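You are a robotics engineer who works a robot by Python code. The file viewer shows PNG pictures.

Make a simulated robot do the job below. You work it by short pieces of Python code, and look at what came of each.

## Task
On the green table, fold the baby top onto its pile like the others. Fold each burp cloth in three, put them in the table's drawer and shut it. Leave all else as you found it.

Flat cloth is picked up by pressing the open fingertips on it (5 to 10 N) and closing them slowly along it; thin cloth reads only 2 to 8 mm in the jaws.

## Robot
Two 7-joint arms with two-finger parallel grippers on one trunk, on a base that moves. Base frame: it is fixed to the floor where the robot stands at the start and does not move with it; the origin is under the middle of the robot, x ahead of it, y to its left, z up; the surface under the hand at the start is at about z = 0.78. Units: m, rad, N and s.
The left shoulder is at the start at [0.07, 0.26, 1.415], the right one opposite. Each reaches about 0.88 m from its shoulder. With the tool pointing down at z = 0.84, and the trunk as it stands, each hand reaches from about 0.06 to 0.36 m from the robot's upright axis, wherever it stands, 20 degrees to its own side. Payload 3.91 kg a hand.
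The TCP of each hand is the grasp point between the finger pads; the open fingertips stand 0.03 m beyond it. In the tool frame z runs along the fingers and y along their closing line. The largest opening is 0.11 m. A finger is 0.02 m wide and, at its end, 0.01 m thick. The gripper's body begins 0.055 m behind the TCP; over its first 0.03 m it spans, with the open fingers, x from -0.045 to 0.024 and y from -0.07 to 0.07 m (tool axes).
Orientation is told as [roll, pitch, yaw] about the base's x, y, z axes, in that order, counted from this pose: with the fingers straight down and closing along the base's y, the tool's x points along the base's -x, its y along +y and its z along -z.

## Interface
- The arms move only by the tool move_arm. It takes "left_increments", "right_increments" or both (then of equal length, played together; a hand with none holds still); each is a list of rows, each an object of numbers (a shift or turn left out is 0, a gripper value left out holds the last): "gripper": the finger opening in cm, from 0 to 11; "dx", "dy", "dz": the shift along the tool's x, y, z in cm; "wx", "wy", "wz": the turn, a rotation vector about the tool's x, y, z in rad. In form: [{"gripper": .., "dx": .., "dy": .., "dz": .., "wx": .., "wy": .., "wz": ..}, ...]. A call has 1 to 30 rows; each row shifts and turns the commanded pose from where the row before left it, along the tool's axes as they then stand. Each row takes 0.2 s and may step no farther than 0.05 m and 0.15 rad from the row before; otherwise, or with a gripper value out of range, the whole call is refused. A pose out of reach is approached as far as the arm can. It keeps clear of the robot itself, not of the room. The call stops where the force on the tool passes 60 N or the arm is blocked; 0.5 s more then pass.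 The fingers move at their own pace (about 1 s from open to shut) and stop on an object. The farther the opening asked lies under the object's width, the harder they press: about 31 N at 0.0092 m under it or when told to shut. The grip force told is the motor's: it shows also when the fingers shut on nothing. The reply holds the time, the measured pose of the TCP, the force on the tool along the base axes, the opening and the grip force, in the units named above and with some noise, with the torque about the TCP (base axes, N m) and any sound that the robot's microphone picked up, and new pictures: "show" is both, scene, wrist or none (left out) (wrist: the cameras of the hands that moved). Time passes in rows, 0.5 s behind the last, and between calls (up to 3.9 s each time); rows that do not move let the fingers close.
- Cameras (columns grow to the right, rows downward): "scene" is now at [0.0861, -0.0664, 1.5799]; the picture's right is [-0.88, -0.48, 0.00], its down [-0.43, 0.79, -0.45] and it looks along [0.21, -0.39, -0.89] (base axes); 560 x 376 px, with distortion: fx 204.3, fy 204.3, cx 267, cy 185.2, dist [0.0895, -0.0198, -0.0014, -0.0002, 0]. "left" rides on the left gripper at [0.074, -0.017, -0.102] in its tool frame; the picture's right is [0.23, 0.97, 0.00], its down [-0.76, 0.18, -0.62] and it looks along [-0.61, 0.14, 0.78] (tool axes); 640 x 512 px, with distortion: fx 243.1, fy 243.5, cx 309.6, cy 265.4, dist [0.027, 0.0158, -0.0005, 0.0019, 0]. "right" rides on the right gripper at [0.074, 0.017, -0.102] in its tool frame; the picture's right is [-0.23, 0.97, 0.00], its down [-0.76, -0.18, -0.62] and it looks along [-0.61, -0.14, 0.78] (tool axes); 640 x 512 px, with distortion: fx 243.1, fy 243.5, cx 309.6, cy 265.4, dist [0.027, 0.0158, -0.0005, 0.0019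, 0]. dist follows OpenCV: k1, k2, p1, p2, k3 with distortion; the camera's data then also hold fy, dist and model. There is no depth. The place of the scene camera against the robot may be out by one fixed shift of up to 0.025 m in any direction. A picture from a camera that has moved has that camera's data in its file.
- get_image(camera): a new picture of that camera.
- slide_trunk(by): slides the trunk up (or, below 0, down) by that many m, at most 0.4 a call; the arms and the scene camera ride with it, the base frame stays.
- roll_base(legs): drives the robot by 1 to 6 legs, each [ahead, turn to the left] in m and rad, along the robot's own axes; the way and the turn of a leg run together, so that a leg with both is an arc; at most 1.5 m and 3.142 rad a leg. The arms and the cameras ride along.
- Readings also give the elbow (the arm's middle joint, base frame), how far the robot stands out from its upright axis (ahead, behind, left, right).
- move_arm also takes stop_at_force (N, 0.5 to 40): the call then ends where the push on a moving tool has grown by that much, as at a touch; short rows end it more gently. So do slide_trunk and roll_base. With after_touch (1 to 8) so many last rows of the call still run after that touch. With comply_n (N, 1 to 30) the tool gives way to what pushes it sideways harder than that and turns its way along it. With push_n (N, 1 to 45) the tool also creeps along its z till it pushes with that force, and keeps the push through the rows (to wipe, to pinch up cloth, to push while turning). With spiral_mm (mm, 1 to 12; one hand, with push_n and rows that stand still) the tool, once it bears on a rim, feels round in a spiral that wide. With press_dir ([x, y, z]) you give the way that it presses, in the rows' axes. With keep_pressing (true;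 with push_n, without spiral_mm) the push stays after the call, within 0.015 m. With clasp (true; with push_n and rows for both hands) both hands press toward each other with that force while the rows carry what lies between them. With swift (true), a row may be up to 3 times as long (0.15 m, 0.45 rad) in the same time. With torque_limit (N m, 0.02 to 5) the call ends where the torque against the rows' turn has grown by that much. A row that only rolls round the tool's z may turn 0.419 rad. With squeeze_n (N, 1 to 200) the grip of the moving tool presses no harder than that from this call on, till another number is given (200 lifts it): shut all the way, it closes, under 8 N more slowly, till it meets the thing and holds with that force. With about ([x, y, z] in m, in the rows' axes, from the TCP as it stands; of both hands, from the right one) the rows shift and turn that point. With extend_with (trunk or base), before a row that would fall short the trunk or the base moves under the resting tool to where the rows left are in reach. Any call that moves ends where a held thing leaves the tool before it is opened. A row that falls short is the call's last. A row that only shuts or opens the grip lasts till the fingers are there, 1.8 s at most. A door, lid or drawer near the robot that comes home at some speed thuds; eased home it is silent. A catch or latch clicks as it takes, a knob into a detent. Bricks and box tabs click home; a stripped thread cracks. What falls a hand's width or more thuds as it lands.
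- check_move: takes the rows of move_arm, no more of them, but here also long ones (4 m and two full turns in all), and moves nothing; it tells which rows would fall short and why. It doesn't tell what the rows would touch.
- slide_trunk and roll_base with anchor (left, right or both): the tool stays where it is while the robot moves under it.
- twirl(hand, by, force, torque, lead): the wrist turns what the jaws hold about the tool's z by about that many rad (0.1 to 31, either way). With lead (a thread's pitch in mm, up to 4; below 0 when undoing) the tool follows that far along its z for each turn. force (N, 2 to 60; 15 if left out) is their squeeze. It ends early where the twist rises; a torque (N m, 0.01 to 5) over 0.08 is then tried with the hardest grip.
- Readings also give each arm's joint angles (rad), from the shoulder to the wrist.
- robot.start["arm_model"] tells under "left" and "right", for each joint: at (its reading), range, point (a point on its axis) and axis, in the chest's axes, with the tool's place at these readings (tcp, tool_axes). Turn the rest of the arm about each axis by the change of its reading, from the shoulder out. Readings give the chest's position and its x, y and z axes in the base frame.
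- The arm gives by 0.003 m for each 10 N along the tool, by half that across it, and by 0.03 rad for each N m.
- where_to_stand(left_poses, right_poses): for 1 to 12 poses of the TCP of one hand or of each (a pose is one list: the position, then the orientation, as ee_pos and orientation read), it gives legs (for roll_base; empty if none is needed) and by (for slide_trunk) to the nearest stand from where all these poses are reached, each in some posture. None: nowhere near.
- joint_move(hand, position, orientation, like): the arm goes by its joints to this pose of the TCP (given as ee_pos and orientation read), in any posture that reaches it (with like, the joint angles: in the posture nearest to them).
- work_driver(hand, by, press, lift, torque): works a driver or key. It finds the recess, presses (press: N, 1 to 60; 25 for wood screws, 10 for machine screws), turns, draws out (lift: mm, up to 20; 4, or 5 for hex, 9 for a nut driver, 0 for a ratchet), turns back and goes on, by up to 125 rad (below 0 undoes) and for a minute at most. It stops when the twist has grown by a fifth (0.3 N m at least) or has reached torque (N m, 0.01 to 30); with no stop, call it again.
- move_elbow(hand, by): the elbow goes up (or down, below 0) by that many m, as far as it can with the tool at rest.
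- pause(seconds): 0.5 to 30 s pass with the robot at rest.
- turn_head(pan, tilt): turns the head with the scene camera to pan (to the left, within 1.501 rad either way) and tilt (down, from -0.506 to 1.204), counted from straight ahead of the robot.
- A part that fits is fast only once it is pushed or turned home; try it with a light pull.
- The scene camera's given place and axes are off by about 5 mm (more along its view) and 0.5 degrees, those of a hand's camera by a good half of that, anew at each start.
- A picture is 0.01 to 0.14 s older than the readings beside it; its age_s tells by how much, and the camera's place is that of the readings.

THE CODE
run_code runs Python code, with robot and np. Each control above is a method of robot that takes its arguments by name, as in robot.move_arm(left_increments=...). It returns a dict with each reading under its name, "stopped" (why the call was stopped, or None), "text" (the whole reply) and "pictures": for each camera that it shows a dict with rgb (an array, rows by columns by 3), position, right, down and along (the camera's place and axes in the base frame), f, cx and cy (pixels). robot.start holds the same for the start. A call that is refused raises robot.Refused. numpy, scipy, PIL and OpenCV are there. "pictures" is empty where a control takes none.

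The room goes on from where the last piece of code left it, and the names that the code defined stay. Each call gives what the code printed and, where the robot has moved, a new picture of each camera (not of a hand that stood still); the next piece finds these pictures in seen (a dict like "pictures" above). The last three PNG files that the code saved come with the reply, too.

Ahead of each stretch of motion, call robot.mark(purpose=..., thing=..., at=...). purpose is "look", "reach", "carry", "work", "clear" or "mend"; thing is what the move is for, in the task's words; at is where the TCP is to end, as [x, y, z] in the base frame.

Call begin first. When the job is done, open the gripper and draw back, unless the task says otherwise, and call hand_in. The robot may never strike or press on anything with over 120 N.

Request:
begin()

```text
The code runs in /workdir/runs/start0.
clock: 0.0
left_ee_pos: [0.3867, -0.0177, 0.8382]
left_orientation: [0.0, 0.0, 0.0]
left_ft_force: [0.0, 0.0, 0.0]
left_wrist_torque: [0.0, 0.0, 0.0]
left_width: 0.11
left_grasp_force: 0.0
left_joint angles: [0.164, -0.14, -0.698, 1.379, -0.049, -1.592, 0.757]
left_elbow: [0.154, 0.188, 1.052]
right_ee_pos: [0.3475, -0.3593, 0.8834]
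right_orientation: [0.002, 0.0, 0.0]
right_ft_force: [0.0, 0.0, 0.0]
right_wrist_torque: [0.0, 0.0, 0.0]
right_width: 0.11
right_grasp_force: 0.0
right_joint angles: [-0.115, -0.031, 0.325, 1.911, 0.035, -1.792, -0.361]
right_elbow: [0.056, -0.258, 1.036]
trunk travel left (down, up): [-0.925, 0.015]
robot x, y, heading: [0.0014, 0.0021, 0.001]
stands out: [0.44, 0.28, 0.32, 0.43]
chest position: [0.0001, -0.0002, 1.4153]
chest axes: [[1.0, 0.0, -0.0001], [0.0, 1.0, 0.0001], [0.0001, -0.0001, 1.0]]
head pan, tilt: [-1.073, 1.107]
at 0 s; pictures: scene, right, left
```

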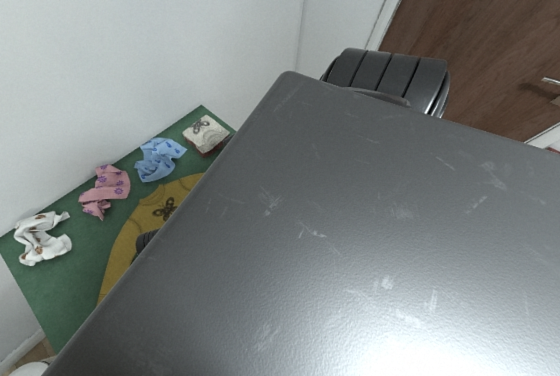

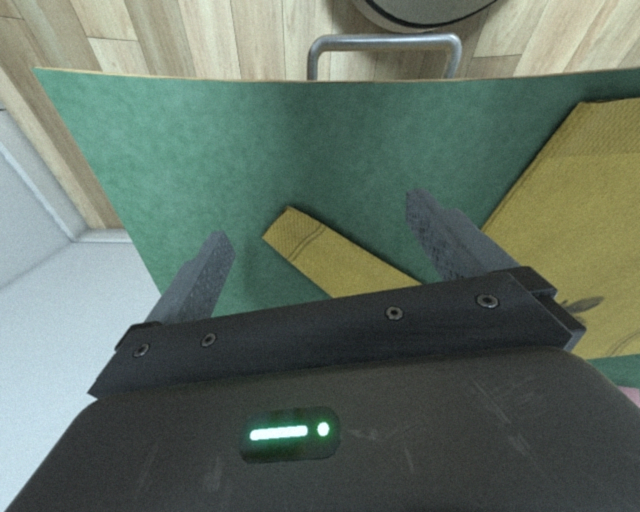

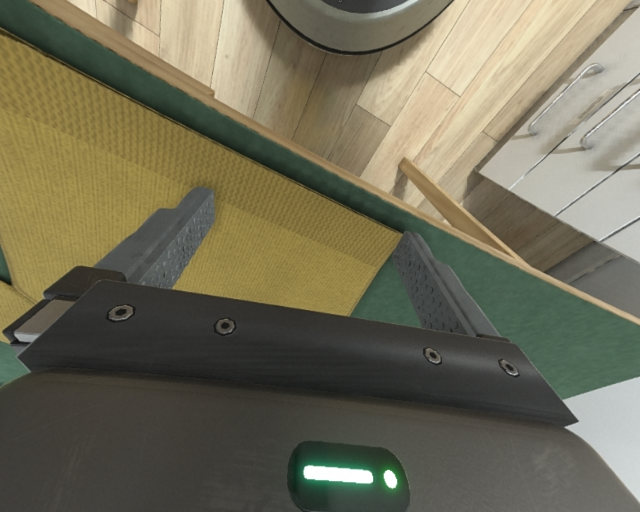

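```python
import json, os
from PIL import Image
print(robot.start.keys())
print(json.dumps(robot.start["arm_model"], default=lambda o:o.tolist())[:3000])
robot.mark(purpose="look", thing="green table", at=[0.3867,-0.0177,0.8382])
r=robot.turn_head(pan=-0.3, tilt=0.95)
print(r['text'])
print({k:(v if k!='rgb' else v.shape) for k,v in r['pictures']['scene'].items()})
def save(p,name,s=2,box=None):
    im=Image.fromarray(p['rgb'] if isinstance(p,dict) else p)
    if box: im=im.crop(box)
    im=im.resize((int(im.width*s),int(im.height*s)),Image.LANCZOS); im.save(name)
save(r['pictures']['scene'],'s.png',2.5)
```

```text
dict_keys(['stopped', 'text', 'clock', 'left_ee_pos', 'left_orientation', 'left_ft_force', 'left_wrist_torque', 'left_width', 'left_grasp_force', 'left_joint angles', 'left_elbow', 'right_ee_pos', 'right_orientation', 'right_ft_force', 'right_wrist_torque', 'right_width', 'right_grasp_force', 'right_joint angles', 'right_elbow', 'trunk travel left (down, up)', 'robot x, y, heading', 'stands out', 'chest position', 'chest axes', 'head pan, tilt', 'pictures', 'arm_model'])
{"left": {"at": [0.16319, -0.13998, -0.69883, 1.37846, -0.04835, -1.59261, 0.75835], "range": [[-1.15192, 2.96706], [-0.40143, 2.56563], [-2.56563, 2.56563], [0.03491, 2.51327], [-1.46608, 1.46608], [-2.00713, 2.00713], [-3.00197, 3.00197]], "point": [[0.0699, 0.188, 0.0001], [0.0699, 0.2603, 0.0], [0.0882, 0.2445, -0.1109], [0.1538, 0.1877, -0.363], [0.3302, 0.0359, -0.3888], [0.3864, -0.0174, -0.3871], [0.3865, -0.0174, -0.4421]], "axis": [[0.0, -1.0, 0.0001], [0.9867, 0.0, 0.1626], [-0.161, 0.1397, 0.977], [-0.6522, -0.7581, 0.0009], [-0.0164, 0.0153, 0.9997], [-0.688, -0.7257, -0.0002], [-0.0006, 0.0004, 1.0]], "slides": [false, false, false, false, false, false, false], "tcp": [0.3865,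 -0.0175, -0.5771], "tool_axes": [[-1.0, 0.0005, -0.0007], [0.0005, 1.0, -0.0004], [0.0006, -0.0004, -1.0]]}, "right": {"at": [-0.11519, -0.03142, 0.32446, 1.91079, 0.03543, -1.79228, -0.36059], "range": [[-1.15192, 2.96706], [-0.40143, 2.56563], [-2.56563, 2.56563], [0.03491, 2.51327], [-1.46608, 1.46608], [-2.00713, 2.00713], [-3.00197, 3.00197]], "point": [[0.0699, -0.1876, 0.0001], [0.0699, -0.26, 0.0001], [0.0568, -0.2564, -0.1126], [0.0556, -0.258, -0.3793], [0.2766, -0.3325, -0.3587], [0.3474, -0.3592, -0.3417], [0.3473, -0.3592, -0.3967]], "axis": [[0.0, -1.0, 0.0001], [-0.9934, 0.0, 0.1149], [-0.1149, 0.0313, -0.9929], [-0.3201, -0.9474, 0.0072], [0.2053, -0.0768, -0.9757], [-0.3526, -0.9358, -0.0006], [-0.0003, 0.0007, -1.0]], "slides": [false, false, false, false, false, false, false], "tcp": [0.3473, -0.3591, -0.5317], "tool_axes": [[-1.0, -0.0003, 0.0003], [-0.0003, 1.0, 0.0007], [-0.0003, 0.0007, -1.0]]}}
clock: 1.5
left_ee_pos: [0.3867, -0.0177, 0.8382]
left_orientation: [0.0, 0.0, 0.0]
left_ft_force: [0.1, -0.2, 0.0]
left_wrist_torque: [0.03, 0.02, 0.0]
left_width: 0.11
left_grasp_force: 0.1
left_joint angles: [0.164, -0.14, -0.698, 1.379, -0.049, -1.592, 0.757]
left_elbow: [0.154, 0.188, 1.052]
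right_ee_pos: [0.3475, -0.3593, 0.8834]
right_orientation: [0.002, 0.0, 0.0]
right_ft_force: [-0.1, 0.2, 0.1]
right_wrist_torque: [-0.04, -0.01, 0.0]
right_width: 0.11
right_grasp_force: 0.1
right_joint angles: [-0.115, -0.031, 0.325, 1.911, 0.035, -1.792, -0.361]
right_elbow: [0.056, -0.258, 1.036]
trunk travel left (down, up): [-0.925, 0.015]
robot x, y, heading: [0.0014, 0.0021, 0.001]
stands out: [0.44, 0.28, 0.32, 0.43]
chest position: [0.0001, -0.0002, 1.4153]
chest axes: [[1.0, 0.0, -0.0001], [0.0, 1.0, 0.0001], [0.0001, -0.0001, 1.0]]
head pan, tilt: [-0.302, 0.948]
{'position': array([ 0.1356, -0.0268,  1.593 ]), 'right': array([-2.969e-01, -9.549e-01, -1.000e-04]), 'down': array([-0.7759,  0.2413, -0.5828]), 'along': array([ 0.5566, -0.1729, -0.8126]), 'f': 204.3, 'cx': 267.0, 'cy': 185.2, 'fy': 204.3, 'dist': array([ 0.0895, -0.0198, -0.0014, -0.0002,  0.    ]), 'model': 'radial', 'age_s': 0.022, 'rgb': (376, 560, 3)}
at 2 s; pictures: scene, s.png
```

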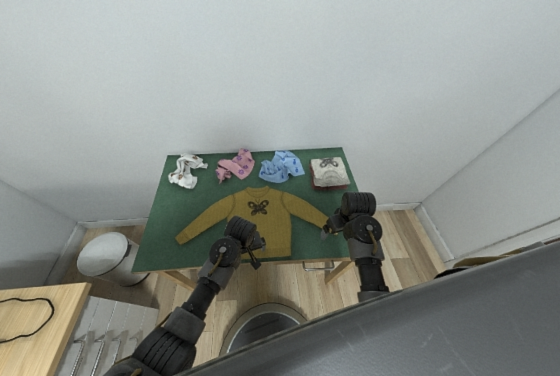

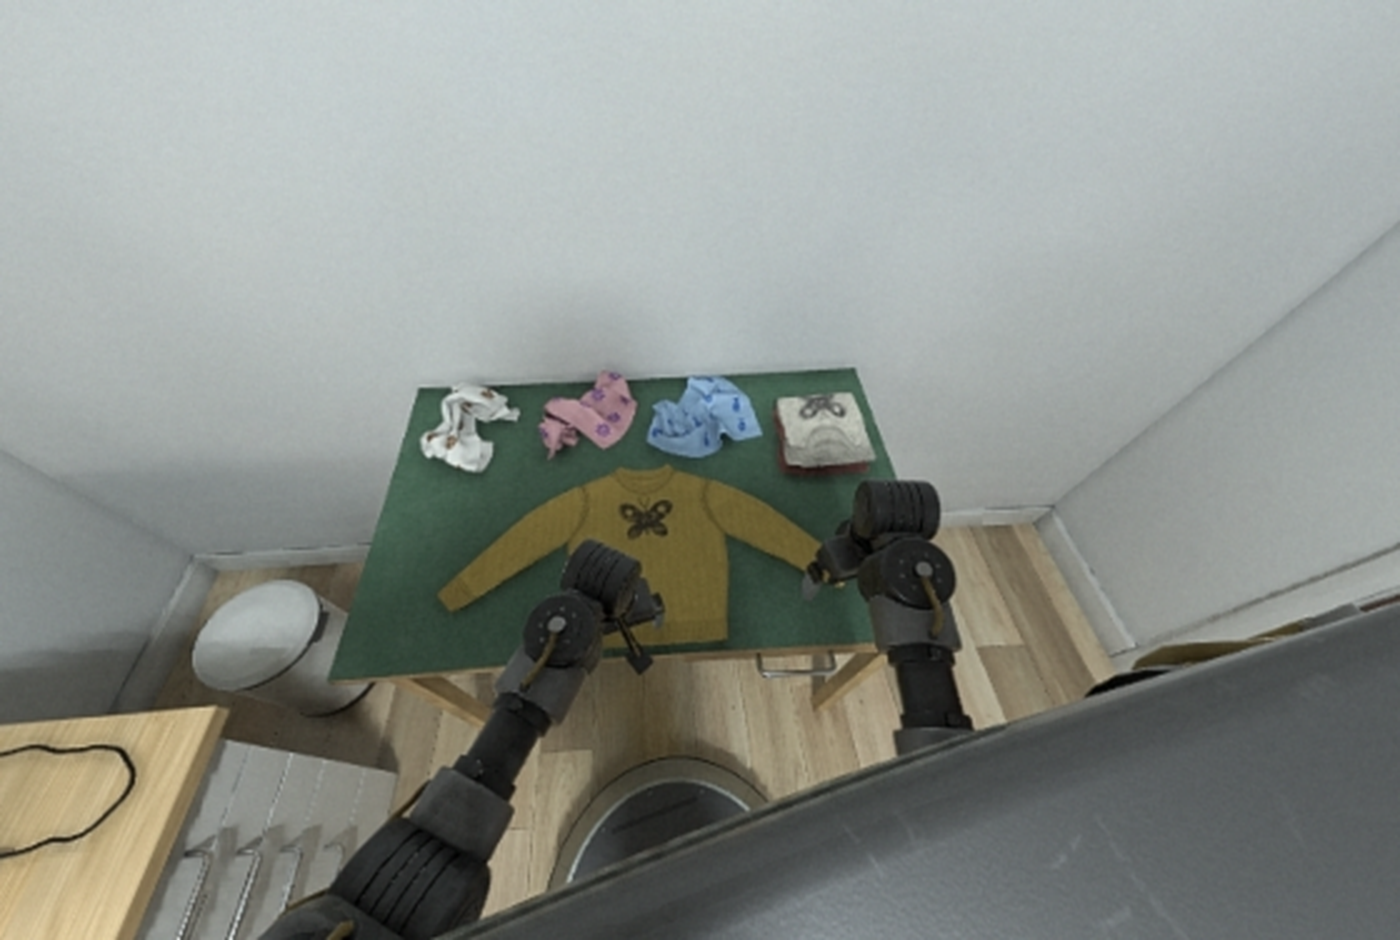

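```python
import cv2
from scipy.spatial.transform import Rotation as Rot
def KD(p):
    return np.array([[p['f'],0,p['cx']],[0,p.get('fy',p['f']),p['cy']],[0,0,1.]]), np.array(p.get('dist',np.zeros(5)),float)
def Rc(p): return np.stack([p['right'],p['down'],p['along']])
def proj(p,P):
    P=np.asarray(P,float); sh=P.shape[:-1]
    Q=(P.reshape(-1,3)-p['position'])@Rc(p).T
    K,D=KD(p); z=np.maximum(Q[:,2],1e-6)
    x=Q[:,0]/z;y=Q[:,1]/z;r2=x*x+y*y
    k1,k2,p1,p2,k3=D
    c=1+k1*r2+k2*r2**2+k3*r2**3
    u=x*c+2*p1*x*y+p2*(r2+2*x*x); v=y*c+p1*(r2+2*y*y)+2*p2*x*y
    uv=np.stack([K[0,0]*u+K[0,2],K[1,1]*v+K[1,2]],-1)
    uv[(Q[:,2]<=0.005)|(r2>3.4)]=-1e4
    return uv.reshape(sh+(2,))
def ray(p,uv):
    K,D=KD(p)
    n=cv2.undistortPointsIter(np.array(uv,float).reshape(-1,1,2),K,D,None,None,(cv2.TERM_CRITERIA_COUNT|cv2.TERM_CRITERIA_EPS,100,1e-9)).reshape(-1,2)
    d=np.c_[n,np.ones(len(n))]@Rc(p); return d/np.linalg.norm(d,axis=1,keepdims=True)
def onz(p,uv,z=0.78):
    d=ray(p,uv); t=(z-p['position'][2])/d[:,2]
    return p['position']+d*t[:,None]
def tri(obs):
    A=np.zeros((3,3));b=np.zeros(3)
    for p,uv in obs:
        d=ray(p,uv)[0];M=np.eye(3)-np.outer(d,d);A+=M;b+=M@p['position']
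    X=np.linalg.solve(A,b)
    return X,[ (proj(p,X)-np.array(uv)).round(1).tolist() for p,uv in obs]
def multi(cam,n=6):
    ps=[robot.get_image(camera=cam) for i in range(n)]
    ps=[q['pictures'][cam] if 'pictures' in q else q for q in ps]
    p=dict(ps[-1]); p['rgb']=np.mean([q['rgb'].astype(float) for q in ps],0).round().astype(np.uint8); return p
S0=multi('scene',10)
save(S0,'s.png',6,(120,130,380,290))
c=onz(S0,np.array([[419,388],[855,368],[331,678],[875,644]])/2.5-0.3)
print(c)
save(S0,'s2.png',16,(295,145,365,200))
```

```text
[[ 1.04085361  0.2503516   0.78      ]
 [ 0.8191242  -0.67438505  0.78      ]
 [ 0.47087953  0.38353903  0.78      ]
 [ 0.27253051 -0.40177855  0.78      ]]
at 2 s; pictures: s.png, s2.png
```

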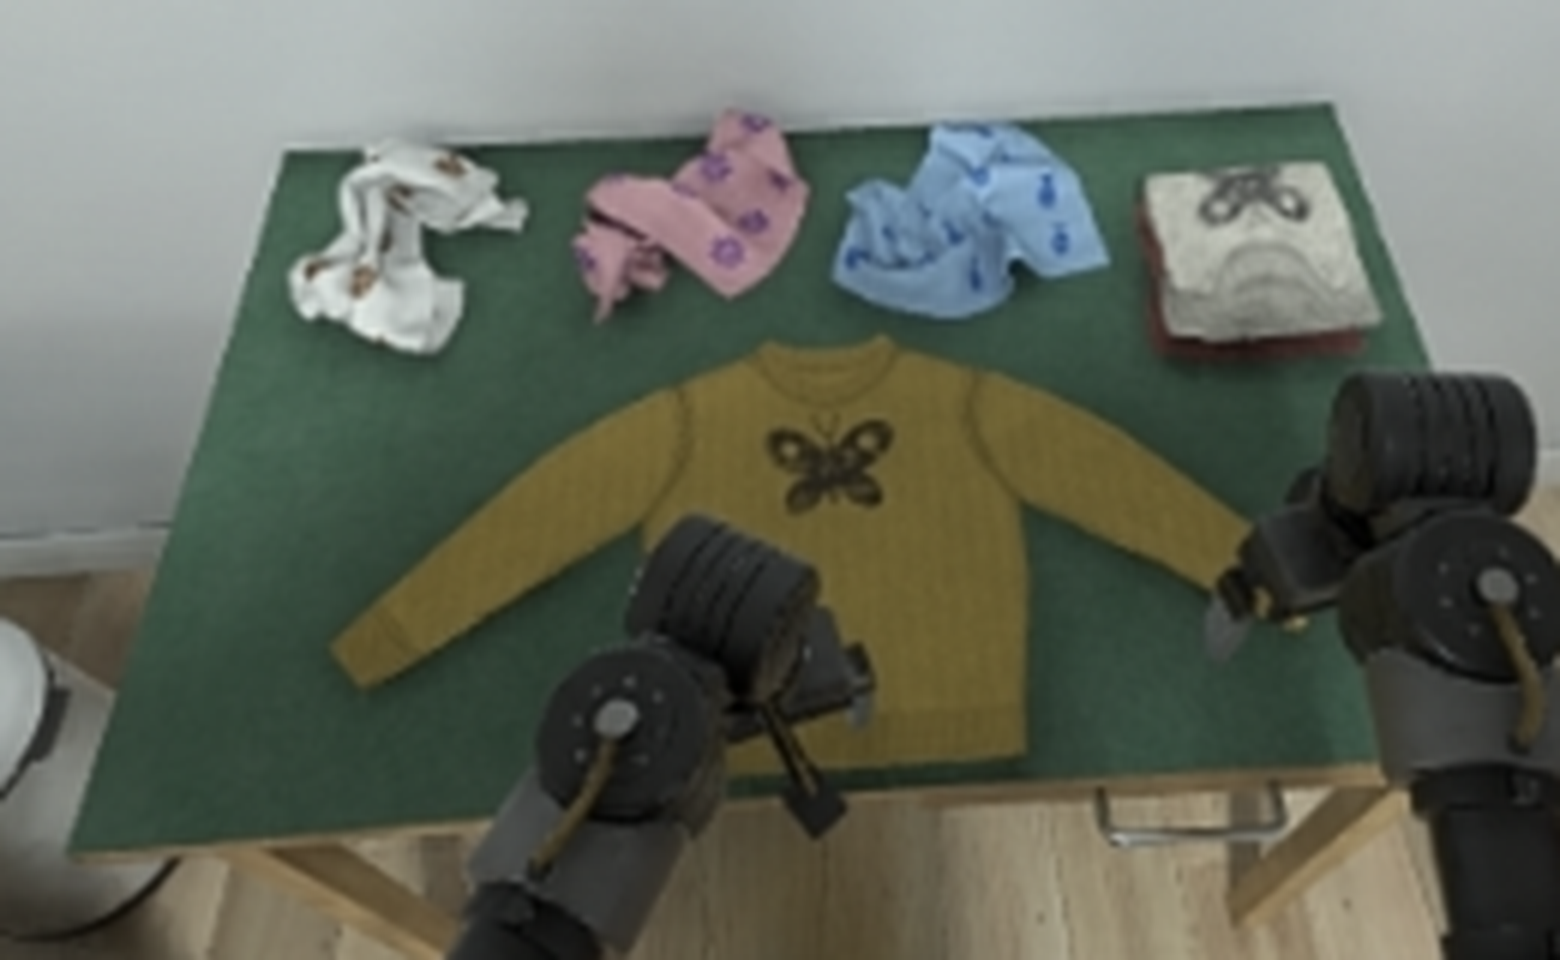

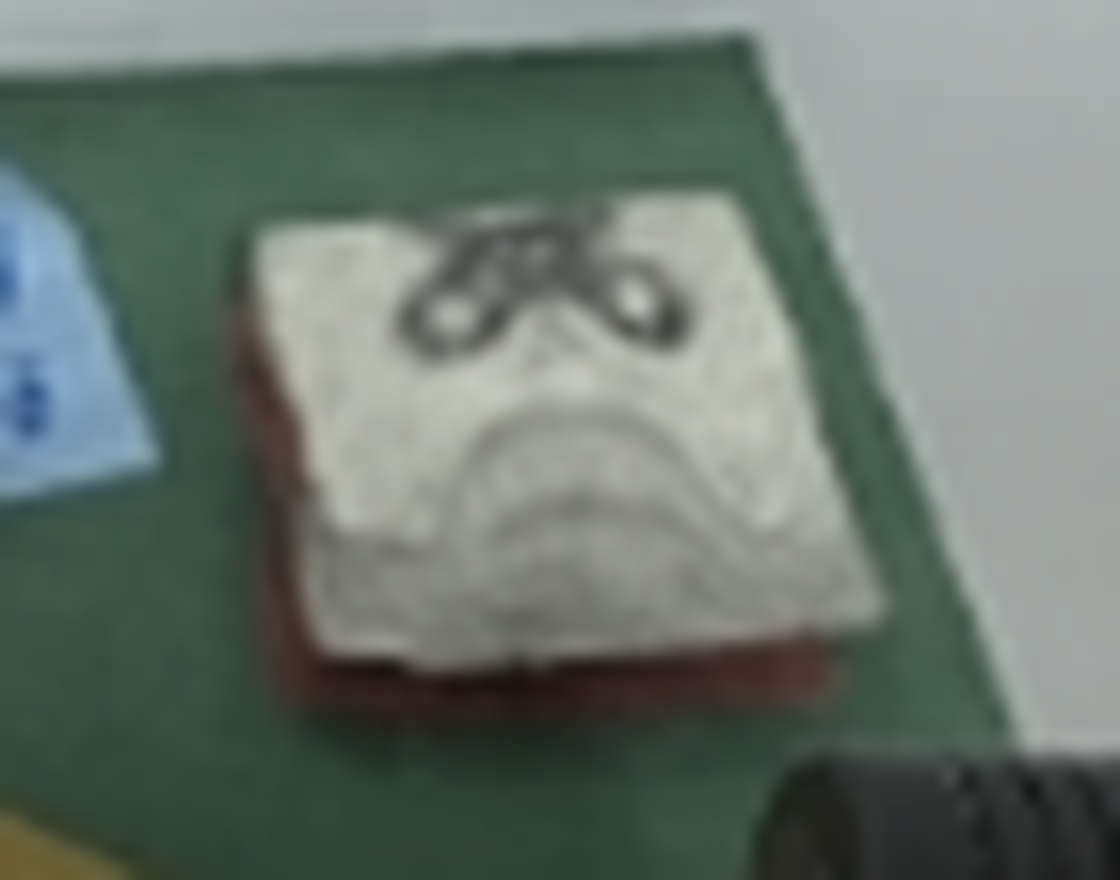

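```python
TH=-0.234
RT=Rot.from_euler('z',TH).as_matrix()
def T2B(P): return np.asarray(P,float)@RT.T
def B2T(P): return np.asarray(P,float)@RT
def ortho(p,name=None,xr=(0.25,1.05),yr=(-0.6,0.6),z=0.78,ppm=1300,grid=0.05,gain=1.0,marks=()):
    xs=np.arange(xr[1],xr[0],-1/ppm); ys=np.arange(yr[1],yr[0],-1/ppm)
    X,Y=np.meshgrid(xs,ys,indexing='ij')
    uv=proj(p,T2B(np.stack([X,Y,np.full_like(X,z)],-1))).astype(np.float32)
    im=cv2.remap(p['rgb'],uv[...,0],uv[...,1],cv2.INTER_CUBIC)
    im=np.clip(im.astype(float)*gain,0,255).astype(np.uint8)
    if name is None: return im
    if grid:
        ov=im.copy()
        for x in np.arange(np.ceil(xr[0]/grid)*grid,xr[1],grid):
            r_=int(round((xr[1]-x)*ppm)); cv2.line(ov,(0,r_),(im.shape[1],r_),(255,255,255),1)
        for y in np.arange(np.ceil(yr[0]/grid)*grid,yr[1],grid):
            c_=int(round((yr[1]-y)*ppm)); cv2.line(ov,(c_,0),(c_,im.shape[0]),(255,255,255),1)
        im=cv2.addWeighted(ov,0.25,im,0.75,0)
        for x in np.arange(np.ceil(xr[0]/grid)*grid,xr[1],grid):
            r_=int(round((xr[1]-x)*ppm)); cv2.putText(im,'%.2f'%x,(2,r_-2),0,0.45,(255,255,0),1)
        for y in np.arange(np.ceil(yr[0]/grid)*grid,yr[1],grid):
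            c_=int(round((yr[1]-y)*ppm)); cv2.putText(im,'%.2f'%y,(c_-18,12),0,0.45,(255,255,0),1)
    for m in marks:
        cv2.circle(im,(int((yr[1]-m[1])*ppm),int((xr[1]-m[0])*ppm)),5,(255,0,0),1)
    Image.fromarray(im).save(name); return im
ortho(S0,'o.png',gain=1.3)
L0=multi('left');R0=multi('right')
ortho(L0,'ol.png',xr=(0.25,0.7),gain=1);ortho(R0,'or.png',xr=(0.25,0.7),gain=1)
print(B2T(c))
```

```text
[[ 0.95443779  0.48487179  0.78      ]
 [ 0.95317026 -0.46607521  0.78      ]
 [ 0.36911518  0.48226933  0.78      ]
 [ 0.35826369 -0.32763701  0.78      ]]
at 2 s; pictures: o.png, ol.png, or.png
```

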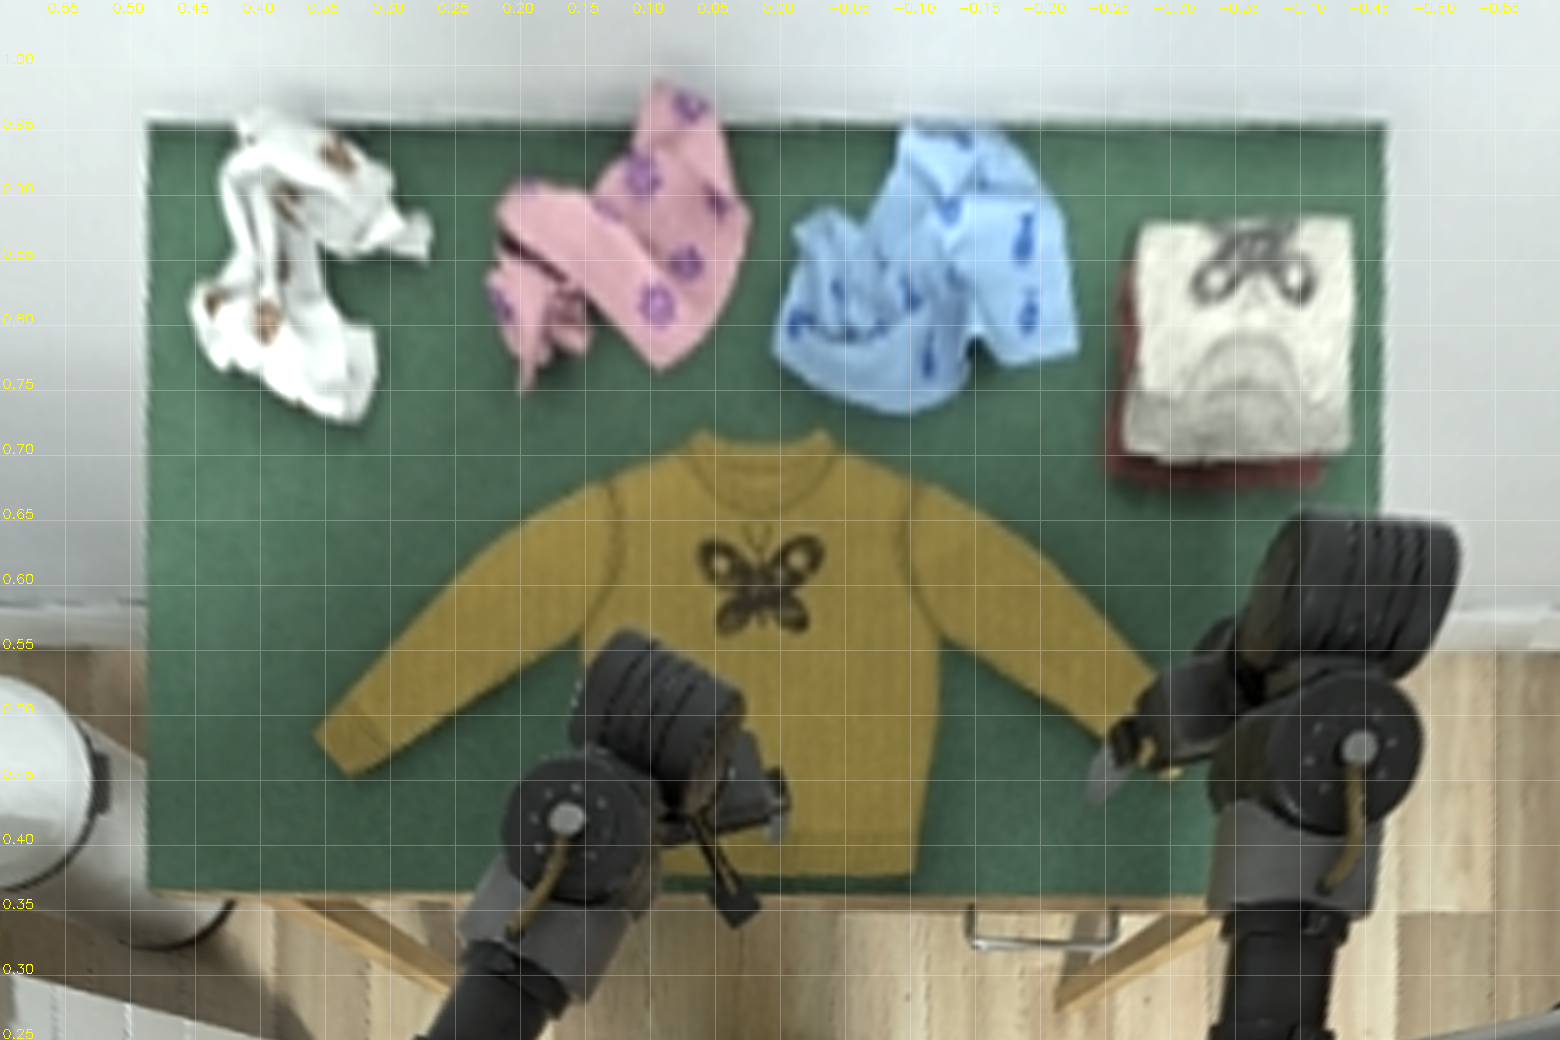

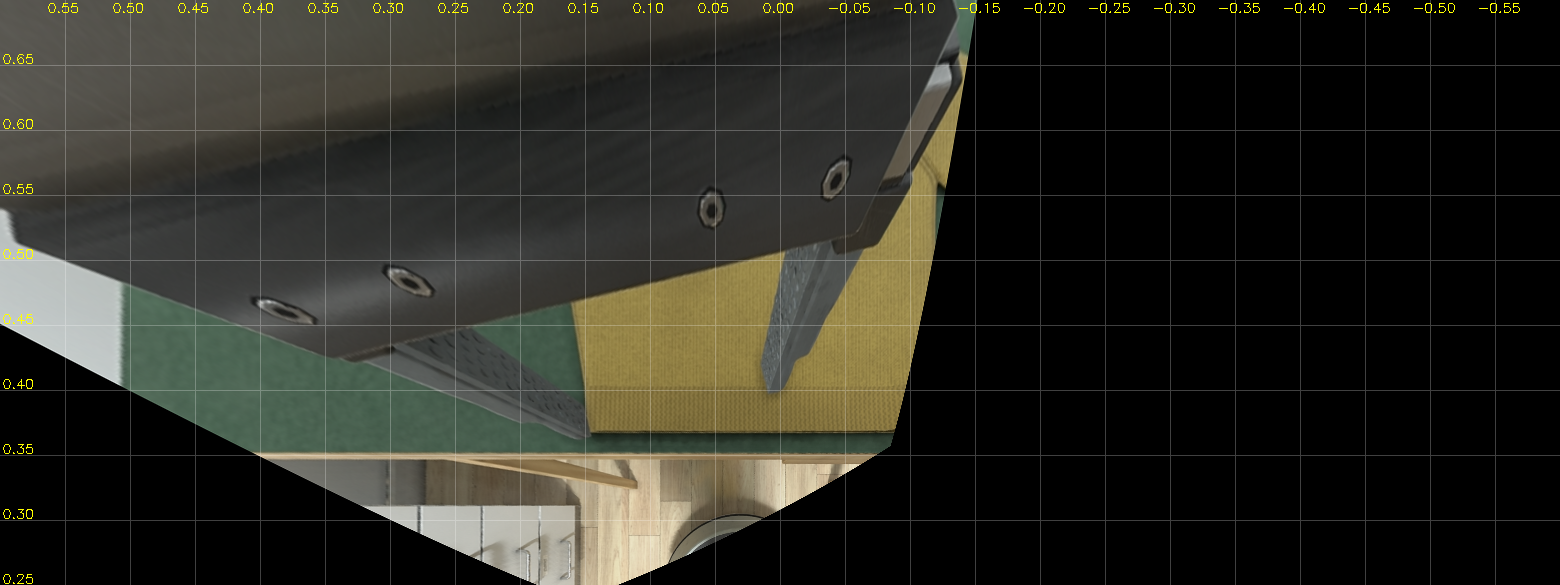

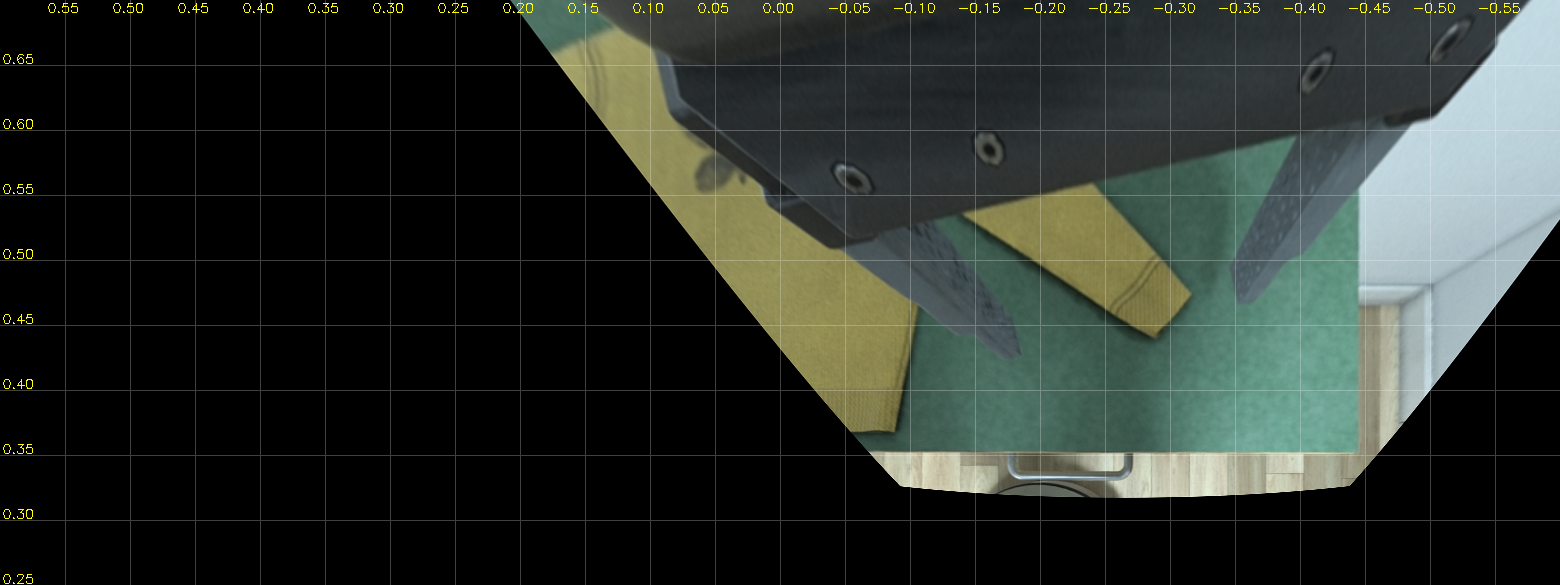

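```python
save(L0,'a.png',4,(0,0,420,260))
save(R0,'b.png',4,(240,60,640,380))
AM=robot.start['arm_model']
def fk(side,q,full=False):
    m=AM[side]; R=np.eye(3); t=np.zeros(3); pts=[]
    for i in range(7):
        a=np.array(m['axis'][i],float);a/=np.linalg.norm(a); p=np.array(m['point'][i])
        pts.append(R@p+t)
        Ri=Rot.from_rotvec(a*(q[i]-m['at'][i])).as_matrix()
        t=R@(p-Ri@p)+t; R=R@Ri
    tcp=R@np.array(m['tcp'])+t; A=R@np.array(m['tool_axes']).T
    return (tcp,A,np.array(pts)) if full else (tcp,A)
print(fk('left',np.zeros(7),True)); print(fk('right',np.zeros(7),True))
print([m for m in dir(robot) if not m.startswith('_')])
```

```text
(array([ 0.06995947,  0.26015858, -0.87786523]), array([[-1.00000032e+00,  1.79776674e-04,  1.65849154e-04],
       [ 1.80006800e-04,  1.00000017e+00, -1.87549544e-04],
       [-2.65682906e-04, -1.87819717e-04, -1.00000023e+00]]), array([[ 6.99000000e-02,  1.88000000e-01,  1.00000000e-04],
       [ 6.98849280e-02,  2.60300000e-01,  1.23253886e-06],
       [ 6.99243924e-02,  2.60336774e-01, -1.13503556e-01],
       [ 1.00999927e-01,  2.60244226e-01, -3.78302183e-01],
       [ 7.00075086e-02,  2.60200576e-01, -6.10391192e-01],
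       [ 6.99754489e-02,  2.60178181e-01, -6.87865178e-01],
       [ 7.00180609e-02,  2.60229925e-01, -7.42865228e-01]]))
(array([ 0.06990291, -0.26010733, -0.87792704]), array([[-1.00000009e+00, -1.60528697e-05, -1.86831730e-05],
       [-1.58402368e-05,  1.00000028e+00, -1.39092289e-04],
       [ 1.88953726e-05, -1.39181989e-04, -1.00000028e+00]]), array([[ 6.99000000e-02, -1.87600000e-01,  1.00000000e-04],
       [ 6.99008321e-02, -2.60000000e-01,  1.00047980e-04],
       [ 6.98408711e-02, -2.59966141e-01, -1.13415833e-01],
       [ 1.00919393e-01, -2.59982249e-01, -3.78306405e-01],
       [ 6.99286835e-02, -2.60002489e-01, -6.10373606e-01],
       [ 6.99305191e-02, -2.60020922e-01, -6.87927004e-01],
       [ 6.98649267e-02, -2.60094039e-01, -7.42927008e-01]]))
['Refused', 'start']
at 2 s; pictures: a.png, b.png
```

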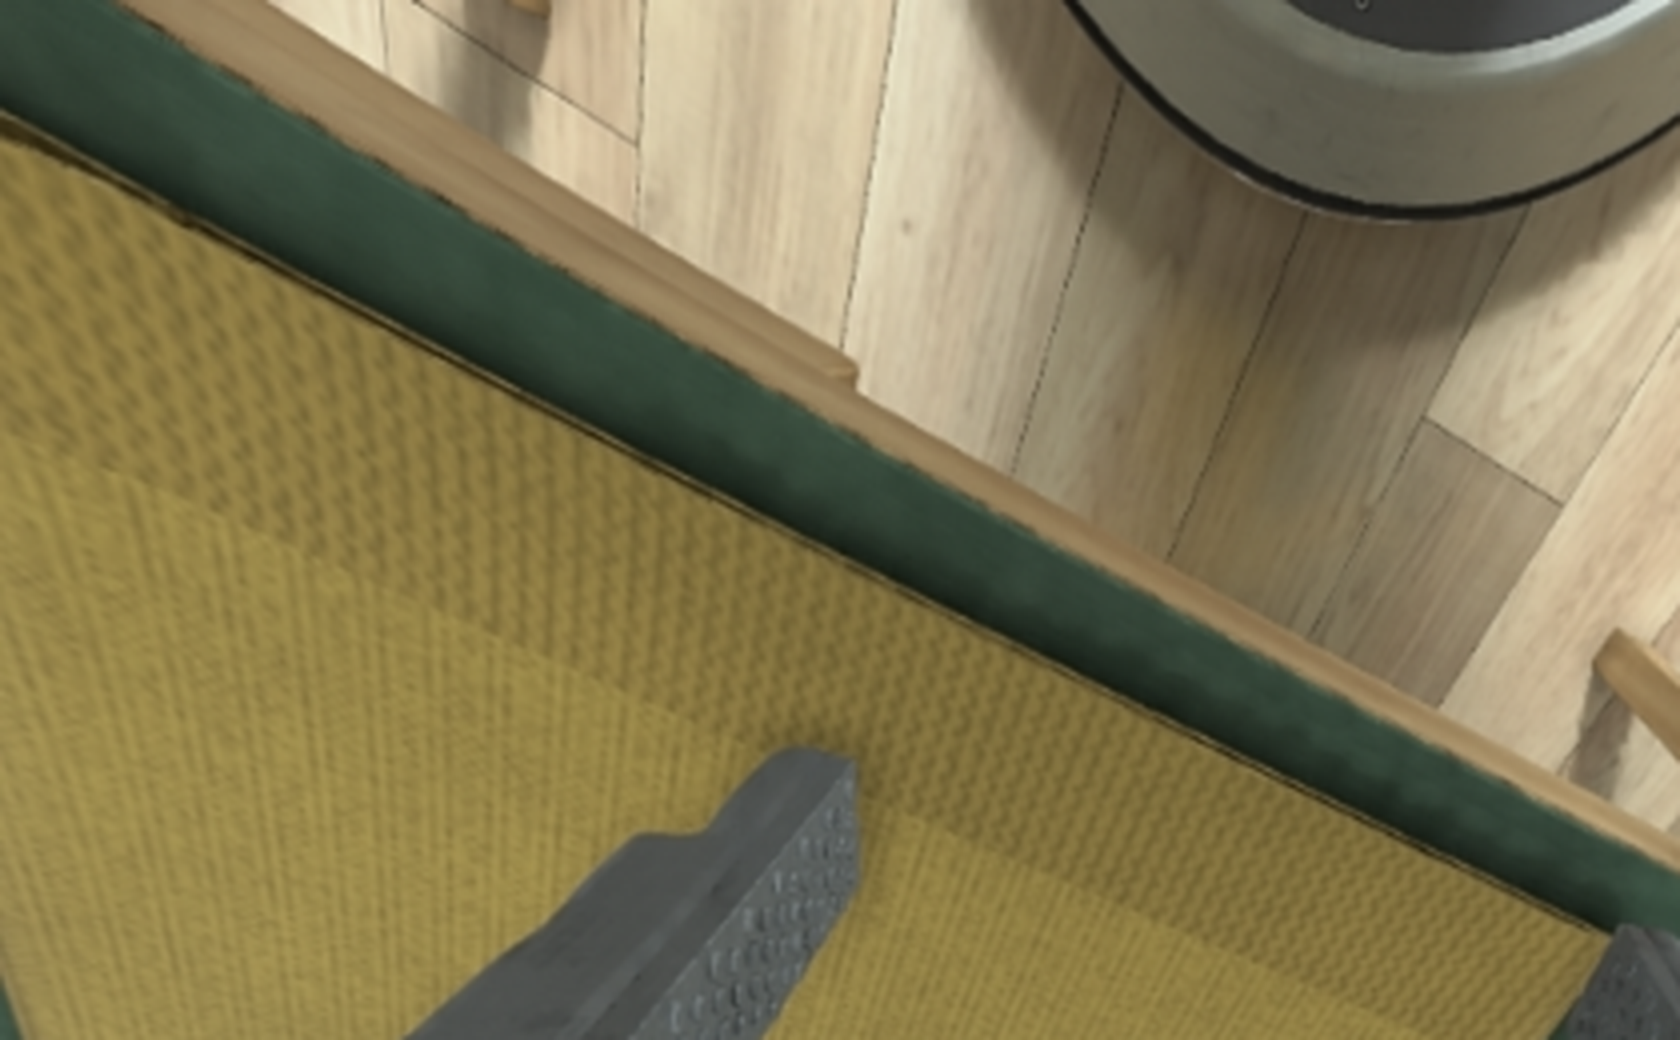

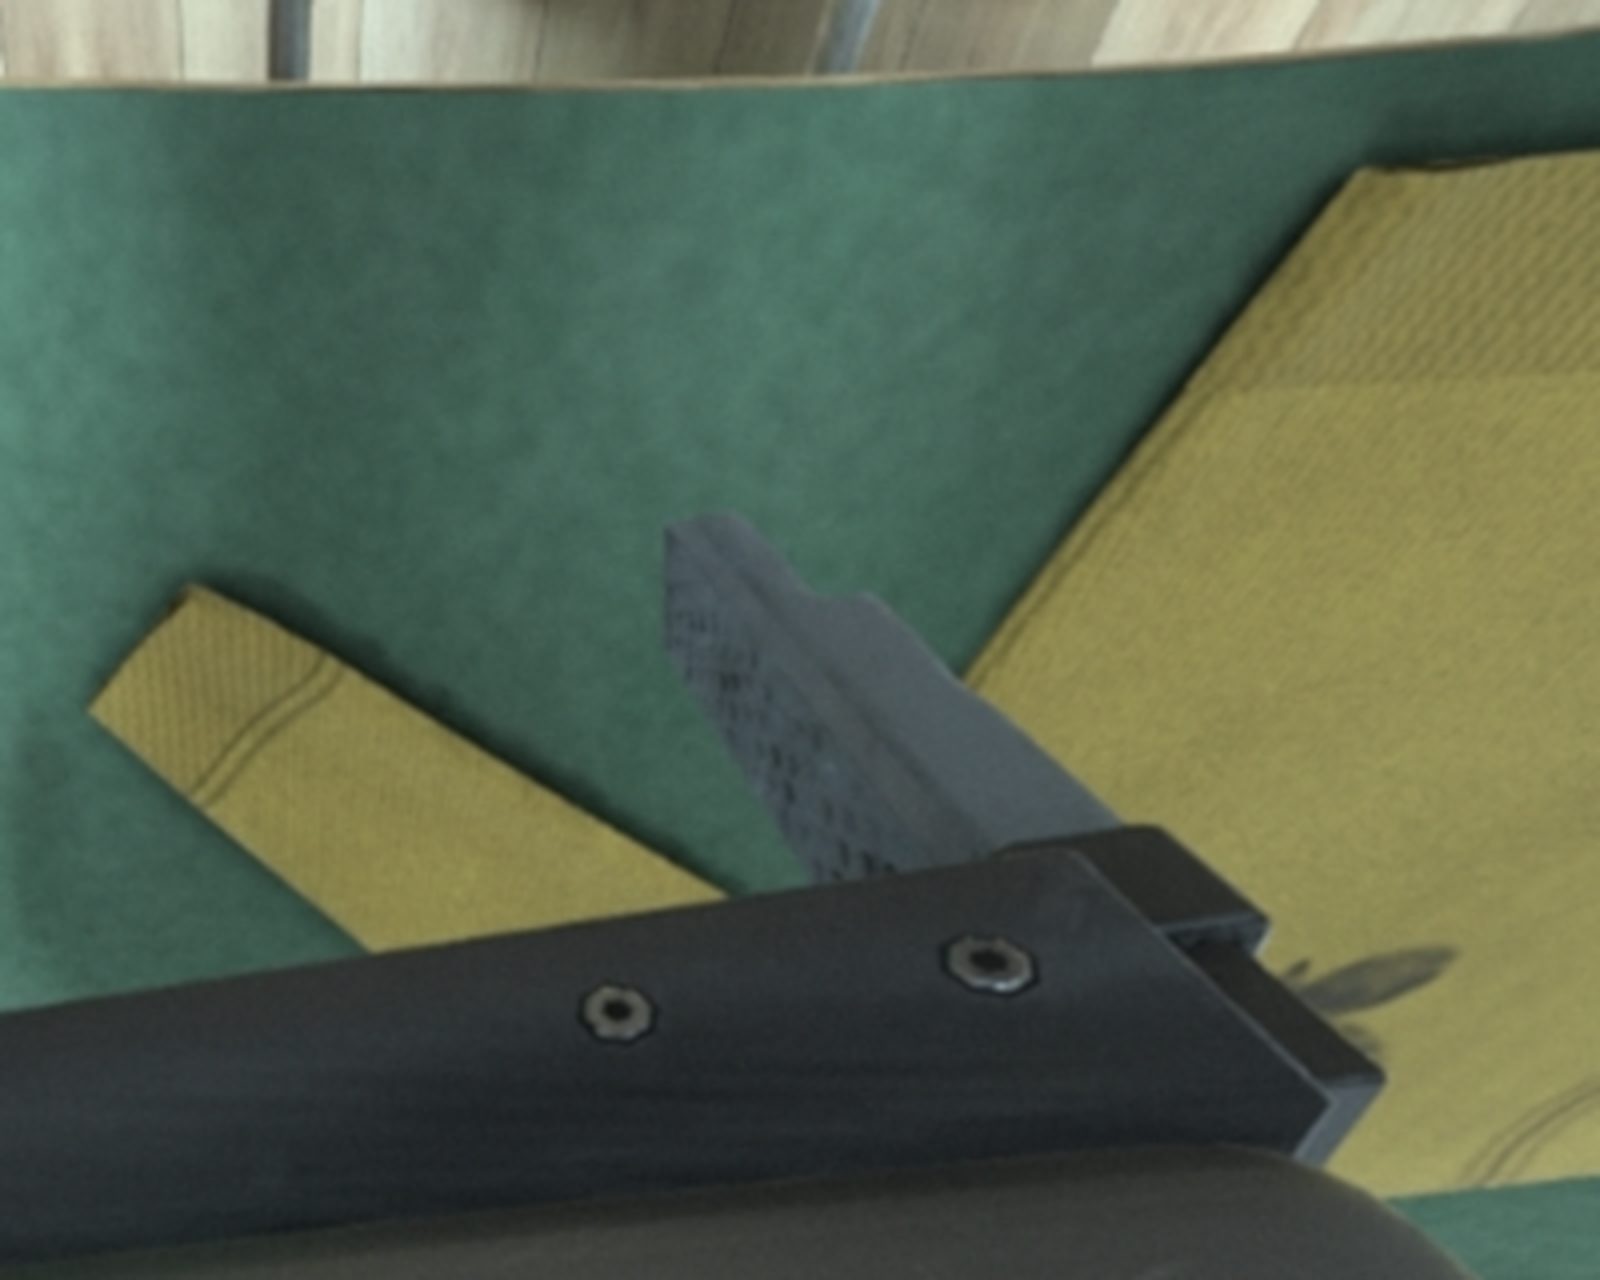

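```python
from scipy.interpolate import PchipInterpolator
from scipy.optimize import least_squares, minimize
RZ0=np.diag([-1.,1,-1])
ST={'r':r}
def rotT(yaw,tx,ty):  # degrees, table frame -> base frame
    return RT@Rot.from_rotvec(np.radians([ty,-tx,0])).as_matrix()@Rot.from_euler('z',yaw,degrees=True).as_matrix()@RZ0
def pose(v):
    R=rotT(*v[3:6]); return T2B(v[:3])-0.03*R[:,2],R
def meas(side,r=None):
    r=r or ST['r']; return np.array(r[side+'_ee_pos']),Rot.from_euler('xyz',r[side+'_orientation']).as_matrix()@RZ0
LASTYAW={'left':13.4,'right':13.4}; GRIP={'left':11.,'right':11.}
def cur(side):
    p,R=meas(side); tip=B2T(p+0.03*R[:,2]); M=RT.T@R; z=M[:,2]
    ang=np.arccos(np.clip(-z[2],-1,1)); h=np.hypot(z[0],z[1]); tx,ty=(np.degrees(ang)*z[:2]/h if h>1e-9 else (0,0))
    Y=Rot.from_rotvec(np.radians([ty,-tx,0])).as_matrix().T@M@RZ0
    yaw=np.degrees(np.arctan2(Y[1,0],Y[0,0])); yaw+=360*np.round((LASTYAW[side]-yaw)/360)
    return np.array([*tip,yaw,tx,ty,GRIP[side]])
def sample(side,keys,N):
    ts=[0];vs=[cur(side)]
    for t,v in keys:
        ts.append(t); vs.append(np.array([vs[-1][i] if (i>=len(v) or v[i] is None) else v[i] for i in range(7)],float))
    ts=np.array(ts,float); vs=np.array(vs)
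    ts=np.r_[-1,ts,ts[-1]+1]; vs=np.vstack([vs[0],vs,vs[-1]])
    return PchipInterpolator(ts,vs)(np.minimum(np.arange(N+1),ts[-2]))
def torows(V):
    rows=[]; p,R=pose(V[0])
    for v in V[1:]:
        p2,R2=pose(v); d=R.T@(p2-p)*100; w=Rot.from_matrix(R.T@R2).as_rotvec()
        rows.append(dict(gripper=float(np.clip(round(v[6],2),0,11)),dx=float(d[0]),dy=float(d[1]),dz=float(d[2]),wx=float(w[0]),wy=float(w[1]),wz=float(w[2]))); p,R=p2,R2
    return rows
def plan(L=None,R=None):
    N=int(max(k[-1][0] for k in (L,R) if k)); out={};Vs={}
    for s,k in (('left',L),('right',R)):
        if k:
            Vs[s]=sample(s,k,N); out[s+'_increments']=rw=torows(Vs[s])
            a=max(np.linalg.norm([x['dx'],x['dy'],x['dz']]) for x in rw); b=max(np.linalg.norm([x['wx'],x['wy'],x['wz']]) for x in rw)
            if a>4.99 or b>0.1499: print('TOO FAST',s,round(a,2),round(b,3))
    return out,Vs
def show(r=None):
    r=r or ST['r']
    print('t',r['clock'],'stopped:',r['stopped'],'| base',r['robot x, y, heading'],'chest z',r['chest position'][2])
    for s in('left','right'):
        c=cur(s); print(' ',s,'tip',c[:3].round(4).tolist(),'ang',c[3:6].round(1).tolist(),'w',r[s+'_width'],'gf',r[s+'_grasp_force'],'F',B2T(r[s+'_ft_force']).round(1).tolist(),'q',r[s+'_joint angles'],'elb',B2T(r[s+'_elbow']).round(2).tolist())
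    known=('clock','left_','right_','trunk travel','robot x','stands out','chest ','head pan')
    for l in r['text'].split('\n'):
        if l.strip() and not l.startswith(known): print('  >>',l)
def chk(L=None,R=None):
    out,Vs=plan(L,R); t=robot.check_move(**out); print(t['text'] if isinstance(t,dict) else t)
def go(L=None,R=None,quiet=False,**kw):
    out,Vs=plan(L,R); r=robot.move_arm(**out,**kw); ST['r']=r
    for s in Vs:
        LASTYAW[s]=Vs[s][-1][3]; GRIP[s]=float(Vs[s][-1][6])
    if not quiet or r['stopped']: show()
    return r
def mark(purpose,thing,v):
    v=list(v)+[0,0,0][len(v)-3:] if len(v)<6 else v
    robot.mark(purpose=purpose,thing=thing,at=[float(x) for x in pose(np.array(v[:6],float))[0].round(3)])
def do(r): ST['r']=r; show(); return r
# offline IK
def ik(side,v,stand,q0=None):
    x0,y0,h,zc=stand; Rb=RT@Rot.from_euler('z',h,degrees=True).as_matrix(); o=T2B([x0,y0,zc])
    p,R=pose(np.array(v,float)); p=Rb.T@(p-o); R=Rb.T@R
    lo,hi=np.array(AM[side]['range']).T
    sg=1 if side=='left' else -1
    nom=np.array([0.5,0.4,-0.5*sg,1.4,0,-1.3,0])
    def f(q):
        t,A=fk(side,q); return np.r_[(t-p)*10,Rot.from_matrix(A@R.T).as_rotvec()*2,0.01*(q-nom)*[1,1,1,1,1,1,.2]]
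    s=least_squares(f,np.clip(nom if q0 is None else q0,lo+.06,hi-.06),bounds=(lo+.05,hi-.05))
    t,A,pts=fk(side,s.x,True); W=B2T(np.vstack([pts,t])@Rb.T+o)
    return s.x,np.linalg.norm(s.fun[:6])/10,W
def segd(a,b,c,d):
    t=np.linspace(0,1,15)[:,None]; P=a+(b-a)*t;Q=c+(d-c)*t
    return np.linalg.norm(P[:,None]-Q[None],axis=2).min()
def pair(vl,vr,stand):
    ql,el,Wl=ik('left',vl,stand); qr,er,Wr=ik('right',vr,stand)
    sg=[(1,3),(3,5),(5,7)]
    d=min(segd(Wl[i],Wl[j],Wr[k],Wr[l]) for i,j in sg for k,l in sg)
    print('err %.3f %.3f gap %.2f'%(el,er,d),ql.round(2),qr.round(2),'elb',Wl[3].round(2),Wr[3].round(2))
for stand in [(0.10,0.0,0,1.33),(0.10,0,-12,1.33)]:
    print(stand)
    pair([.662,-.05,.782,0,0,0],[.385,-.05,.782,0,0,0],stand)
    pair([.65,-.15,1.05,0,0,-30],[.375,-.15,1.05,0,0,10],stand)
    pair([.64,-.25,1.27,0,0,-60],[.37,-.25,1.22,0,20,20],stand)
    pair([.64,-.08,1.0,0,0,-35],[.36,-.08,1.0,0,0,0],stand)
    pair([.64,.13,.79,0,0,-35],[.36,.13,.79,0,0,-30],stand)
print(cur('left'),cur('right'))
```

```text
(0.1, 0.0, 0, 1.33)
err 0.000 0.000 gap 0.16 [ 0.67 -0.35 -0.44  0.69 -0.16 -1.44  0.71] [-0.13 -0.01 -0.6   1.93 -0.33 -1.84  0.91] elb [0.41 0.12 1.07] [ 0.15 -0.24  0.95]
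err 0.059 0.140 gap 0.22 [ 0.7  -0.35 -0.78  1.53  1.22 -1.96 -0.15] [ 0.77  0.48 -1.78  2.46  1.42 -1.96  0.52] elb [0.41 0.11 1.08] [ 0.41 -0.41  1.08]
err 0.000 0.274 gap 0.18 [ 1.33 -0.26 -0.59  1.13 -1.38 -0.29  2.61] [ 0.67  0.67 -1.06  2.46  1.42 -1.96 -0.02] elb [0.53 0.15 1.27] [ 0.38 -0.47  1.09]
err 0.033 0.101 gap 0.19 [ 0.56 -0.35 -0.51  1.55  1.15 -1.96 -0.37] [-0.38 -0.35 -0.26  2.46 -0.67 -1.96  0.67] elb [0.38 0.12 1.05] [ 0.07 -0.12  0.99]
err 0.000 0.037 gap 0.05 [ 0.53 -0.35  0.87  1.19 -0.76 -1.75  0.16] [ 0.28 -0.35 -1.34  1.2   0.11 -1.96  1.19] elb [0.37 0.15 1.03] [ 0.27 -0.1   1.  ]
(0.1, 0, -12, 1.33)
err 0.000 0.000 gap 0.15 [ 0.49 -0.18 -0.33  1.1   0.02 -1.62  0.57] [-0.04 -0.09 -0.72  1.8  -0.36 -1.84  0.86] elb [0.4  0.12 1.02] [ 0.13 -0.22  0.95]
err 0.029 0.116 gap 0.19 [ 0.6  -0.35 -0.35  1.64  0.71 -1.96  0.1 ] [ 0.9   0.34 -1.88  2.46  1.42 -1.96  0.49] elb [0.41 0.06 1.06] [ 0.37 -0.42  1.09]
err 0.079 0.229 gap 0.16 [ 0.92 -0.35 -0.68  1.84  1.42 -1.96  0.14] [ 0.9   0.5  -1.31  2.46  1.42 -1.96  0.07] elb [0.48 0.03 1.14] [ 0.35 -0.48  1.12]
err 0.027 0.095 gap 0.16 [ 0.42 -0.35 -0.13  1.79  0.62 -1.96 -0.08] [-0.37 -0.35 -0.39  2.46 -0.67 -1.96  0.57] elb [0.36 0.07 1.02] [ 0.05 -0.11  0.99]
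err 0.000 0.061 gap 0.24 [ 0.48  0.61 -0.57  1.32 -1.23 -0.24  1.86] [ 0.25 -0.35 -1.48  1.29  0.08 -1.96  1.14] elb [0.43 0.4  1.06] [ 0.23 -0.13  1.  ]
[ 0.38026525  0.07244665  0.8082     13.40721241  0.          0.
 11.        ] [ 0.42132658 -0.26887458  0.85340006 13.40721241 -0.02657039  0.11146856
 11.        ]
at 2 s; pictures: none, as the robot has not moved
```

```python
stand=(0.08,0.01,0,1.33)
pair([.655,.12,.782,-90,0,0],[.655,-.06,.782,90,0,0],stand)
pair([.655,.12,.782,-90,0,-10],[.655,-.06,.782,90,0,10],stand)
pair([.60,.12,.98,-150,20,-10],[.60,-.06,.98,150,20,10],stand)
pair([.72,.12,1.15,-130,55,-15],[.72,-.06,1.15,130,55,15],stand)
pair([.39,.12,.795,-90,35,-10],[.39,-.06,.795,90,35,10],stand)
Rb=Rot.from_euler('z',-0.235).as_matrix()
robot.mark(purpose="reach",thing="baby top",at=[float(x) for x in (Rb@np.array([0.3867,-0.0177,0.8382])+[0.08,-0.009,0]).round(3)])
r=do(robot.roll_base(legs=[[0.08,-0.235]]))
print(r['stands out'],B2T([*r['robot x, y, heading'][:2],0]))
```

```text
err 0.000 0.000 gap 0.18 [ 0.51 -0.14 -0.25  1.09 -0.02 -1.62 -1.27] [ 0.54 -0.18 -0.28  1.02 -0.16 -1.59 -1.07] elb [0.36 0.21 1.02] [ 0.37 -0.17  1.03]
err 0.000 0.000 gap 0.19 [ 0.47 -0.2  -0.01  1.14  0.   -1.6  -1.47] [ 0.5  -0.23 -0.06  1.08 -0.15 -1.56 -1.26] elb [0.35 0.19 1.01] [ 0.35 -0.16  1.02]
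err 0.005 0.001 gap 0.19 [ 0.29 -0.16 -0.23  2.04  0.   -1.96 -2.37] [ 0.32 -0.17 -0.33  1.99 -0.01 -1.96 -2.25] elb [0.29 0.2  0.98] [ 0.3  -0.18  0.99]
err 0.000 0.000 gap 0.19 [ 1.31  0.48 -1.14  2.01 -1.42 -0.98  0.5 ] [ 0.55 -0.12 -0.29  2.02 -0.26 -1.59 -1.68] elb [0.49 0.42 1.25] [ 0.37 -0.2   1.03]
err 0.000 0.000 gap 0.19 [-0.46  0.13 -0.67  2.12  0.67 -0.93 -1.66] [-0.64 -0.35 -0.31  2.08  0.37 -0.83 -2.02] elb [0.   0.3  0.98] [-0.04 -0.11  1.03]
t 3.5 stopped: None | base [0.0791, -0.0092, -0.233] chest z 1.4153
  left tip [0.4669, -0.0083, 0.8083] ang [-0.1, 0.1, -0.0] w 0.11 gf 0.0 F [0.0, 0.0, 0.0] q [0.164, -0.14, -0.7, 1.377, -0.049, -1.592, 0.757] elb [0.23, 0.2, 1.05]
  right tip [0.4272, -0.3495, 0.8539] ang [0.0, 0.0, 0.0] w 0.11 gf 0.1 F [0.0, -0.1, 0.1] q [-0.115, -0.031, 0.325, 1.911, 0.035, -1.792, -0.36] elb [0.14, -0.25, 1.04]
[0.44, 0.28, 0.32, 0.43] [0.07907747 0.00939168 0.        ]
at 3 s; pictures: scene, right, left
```

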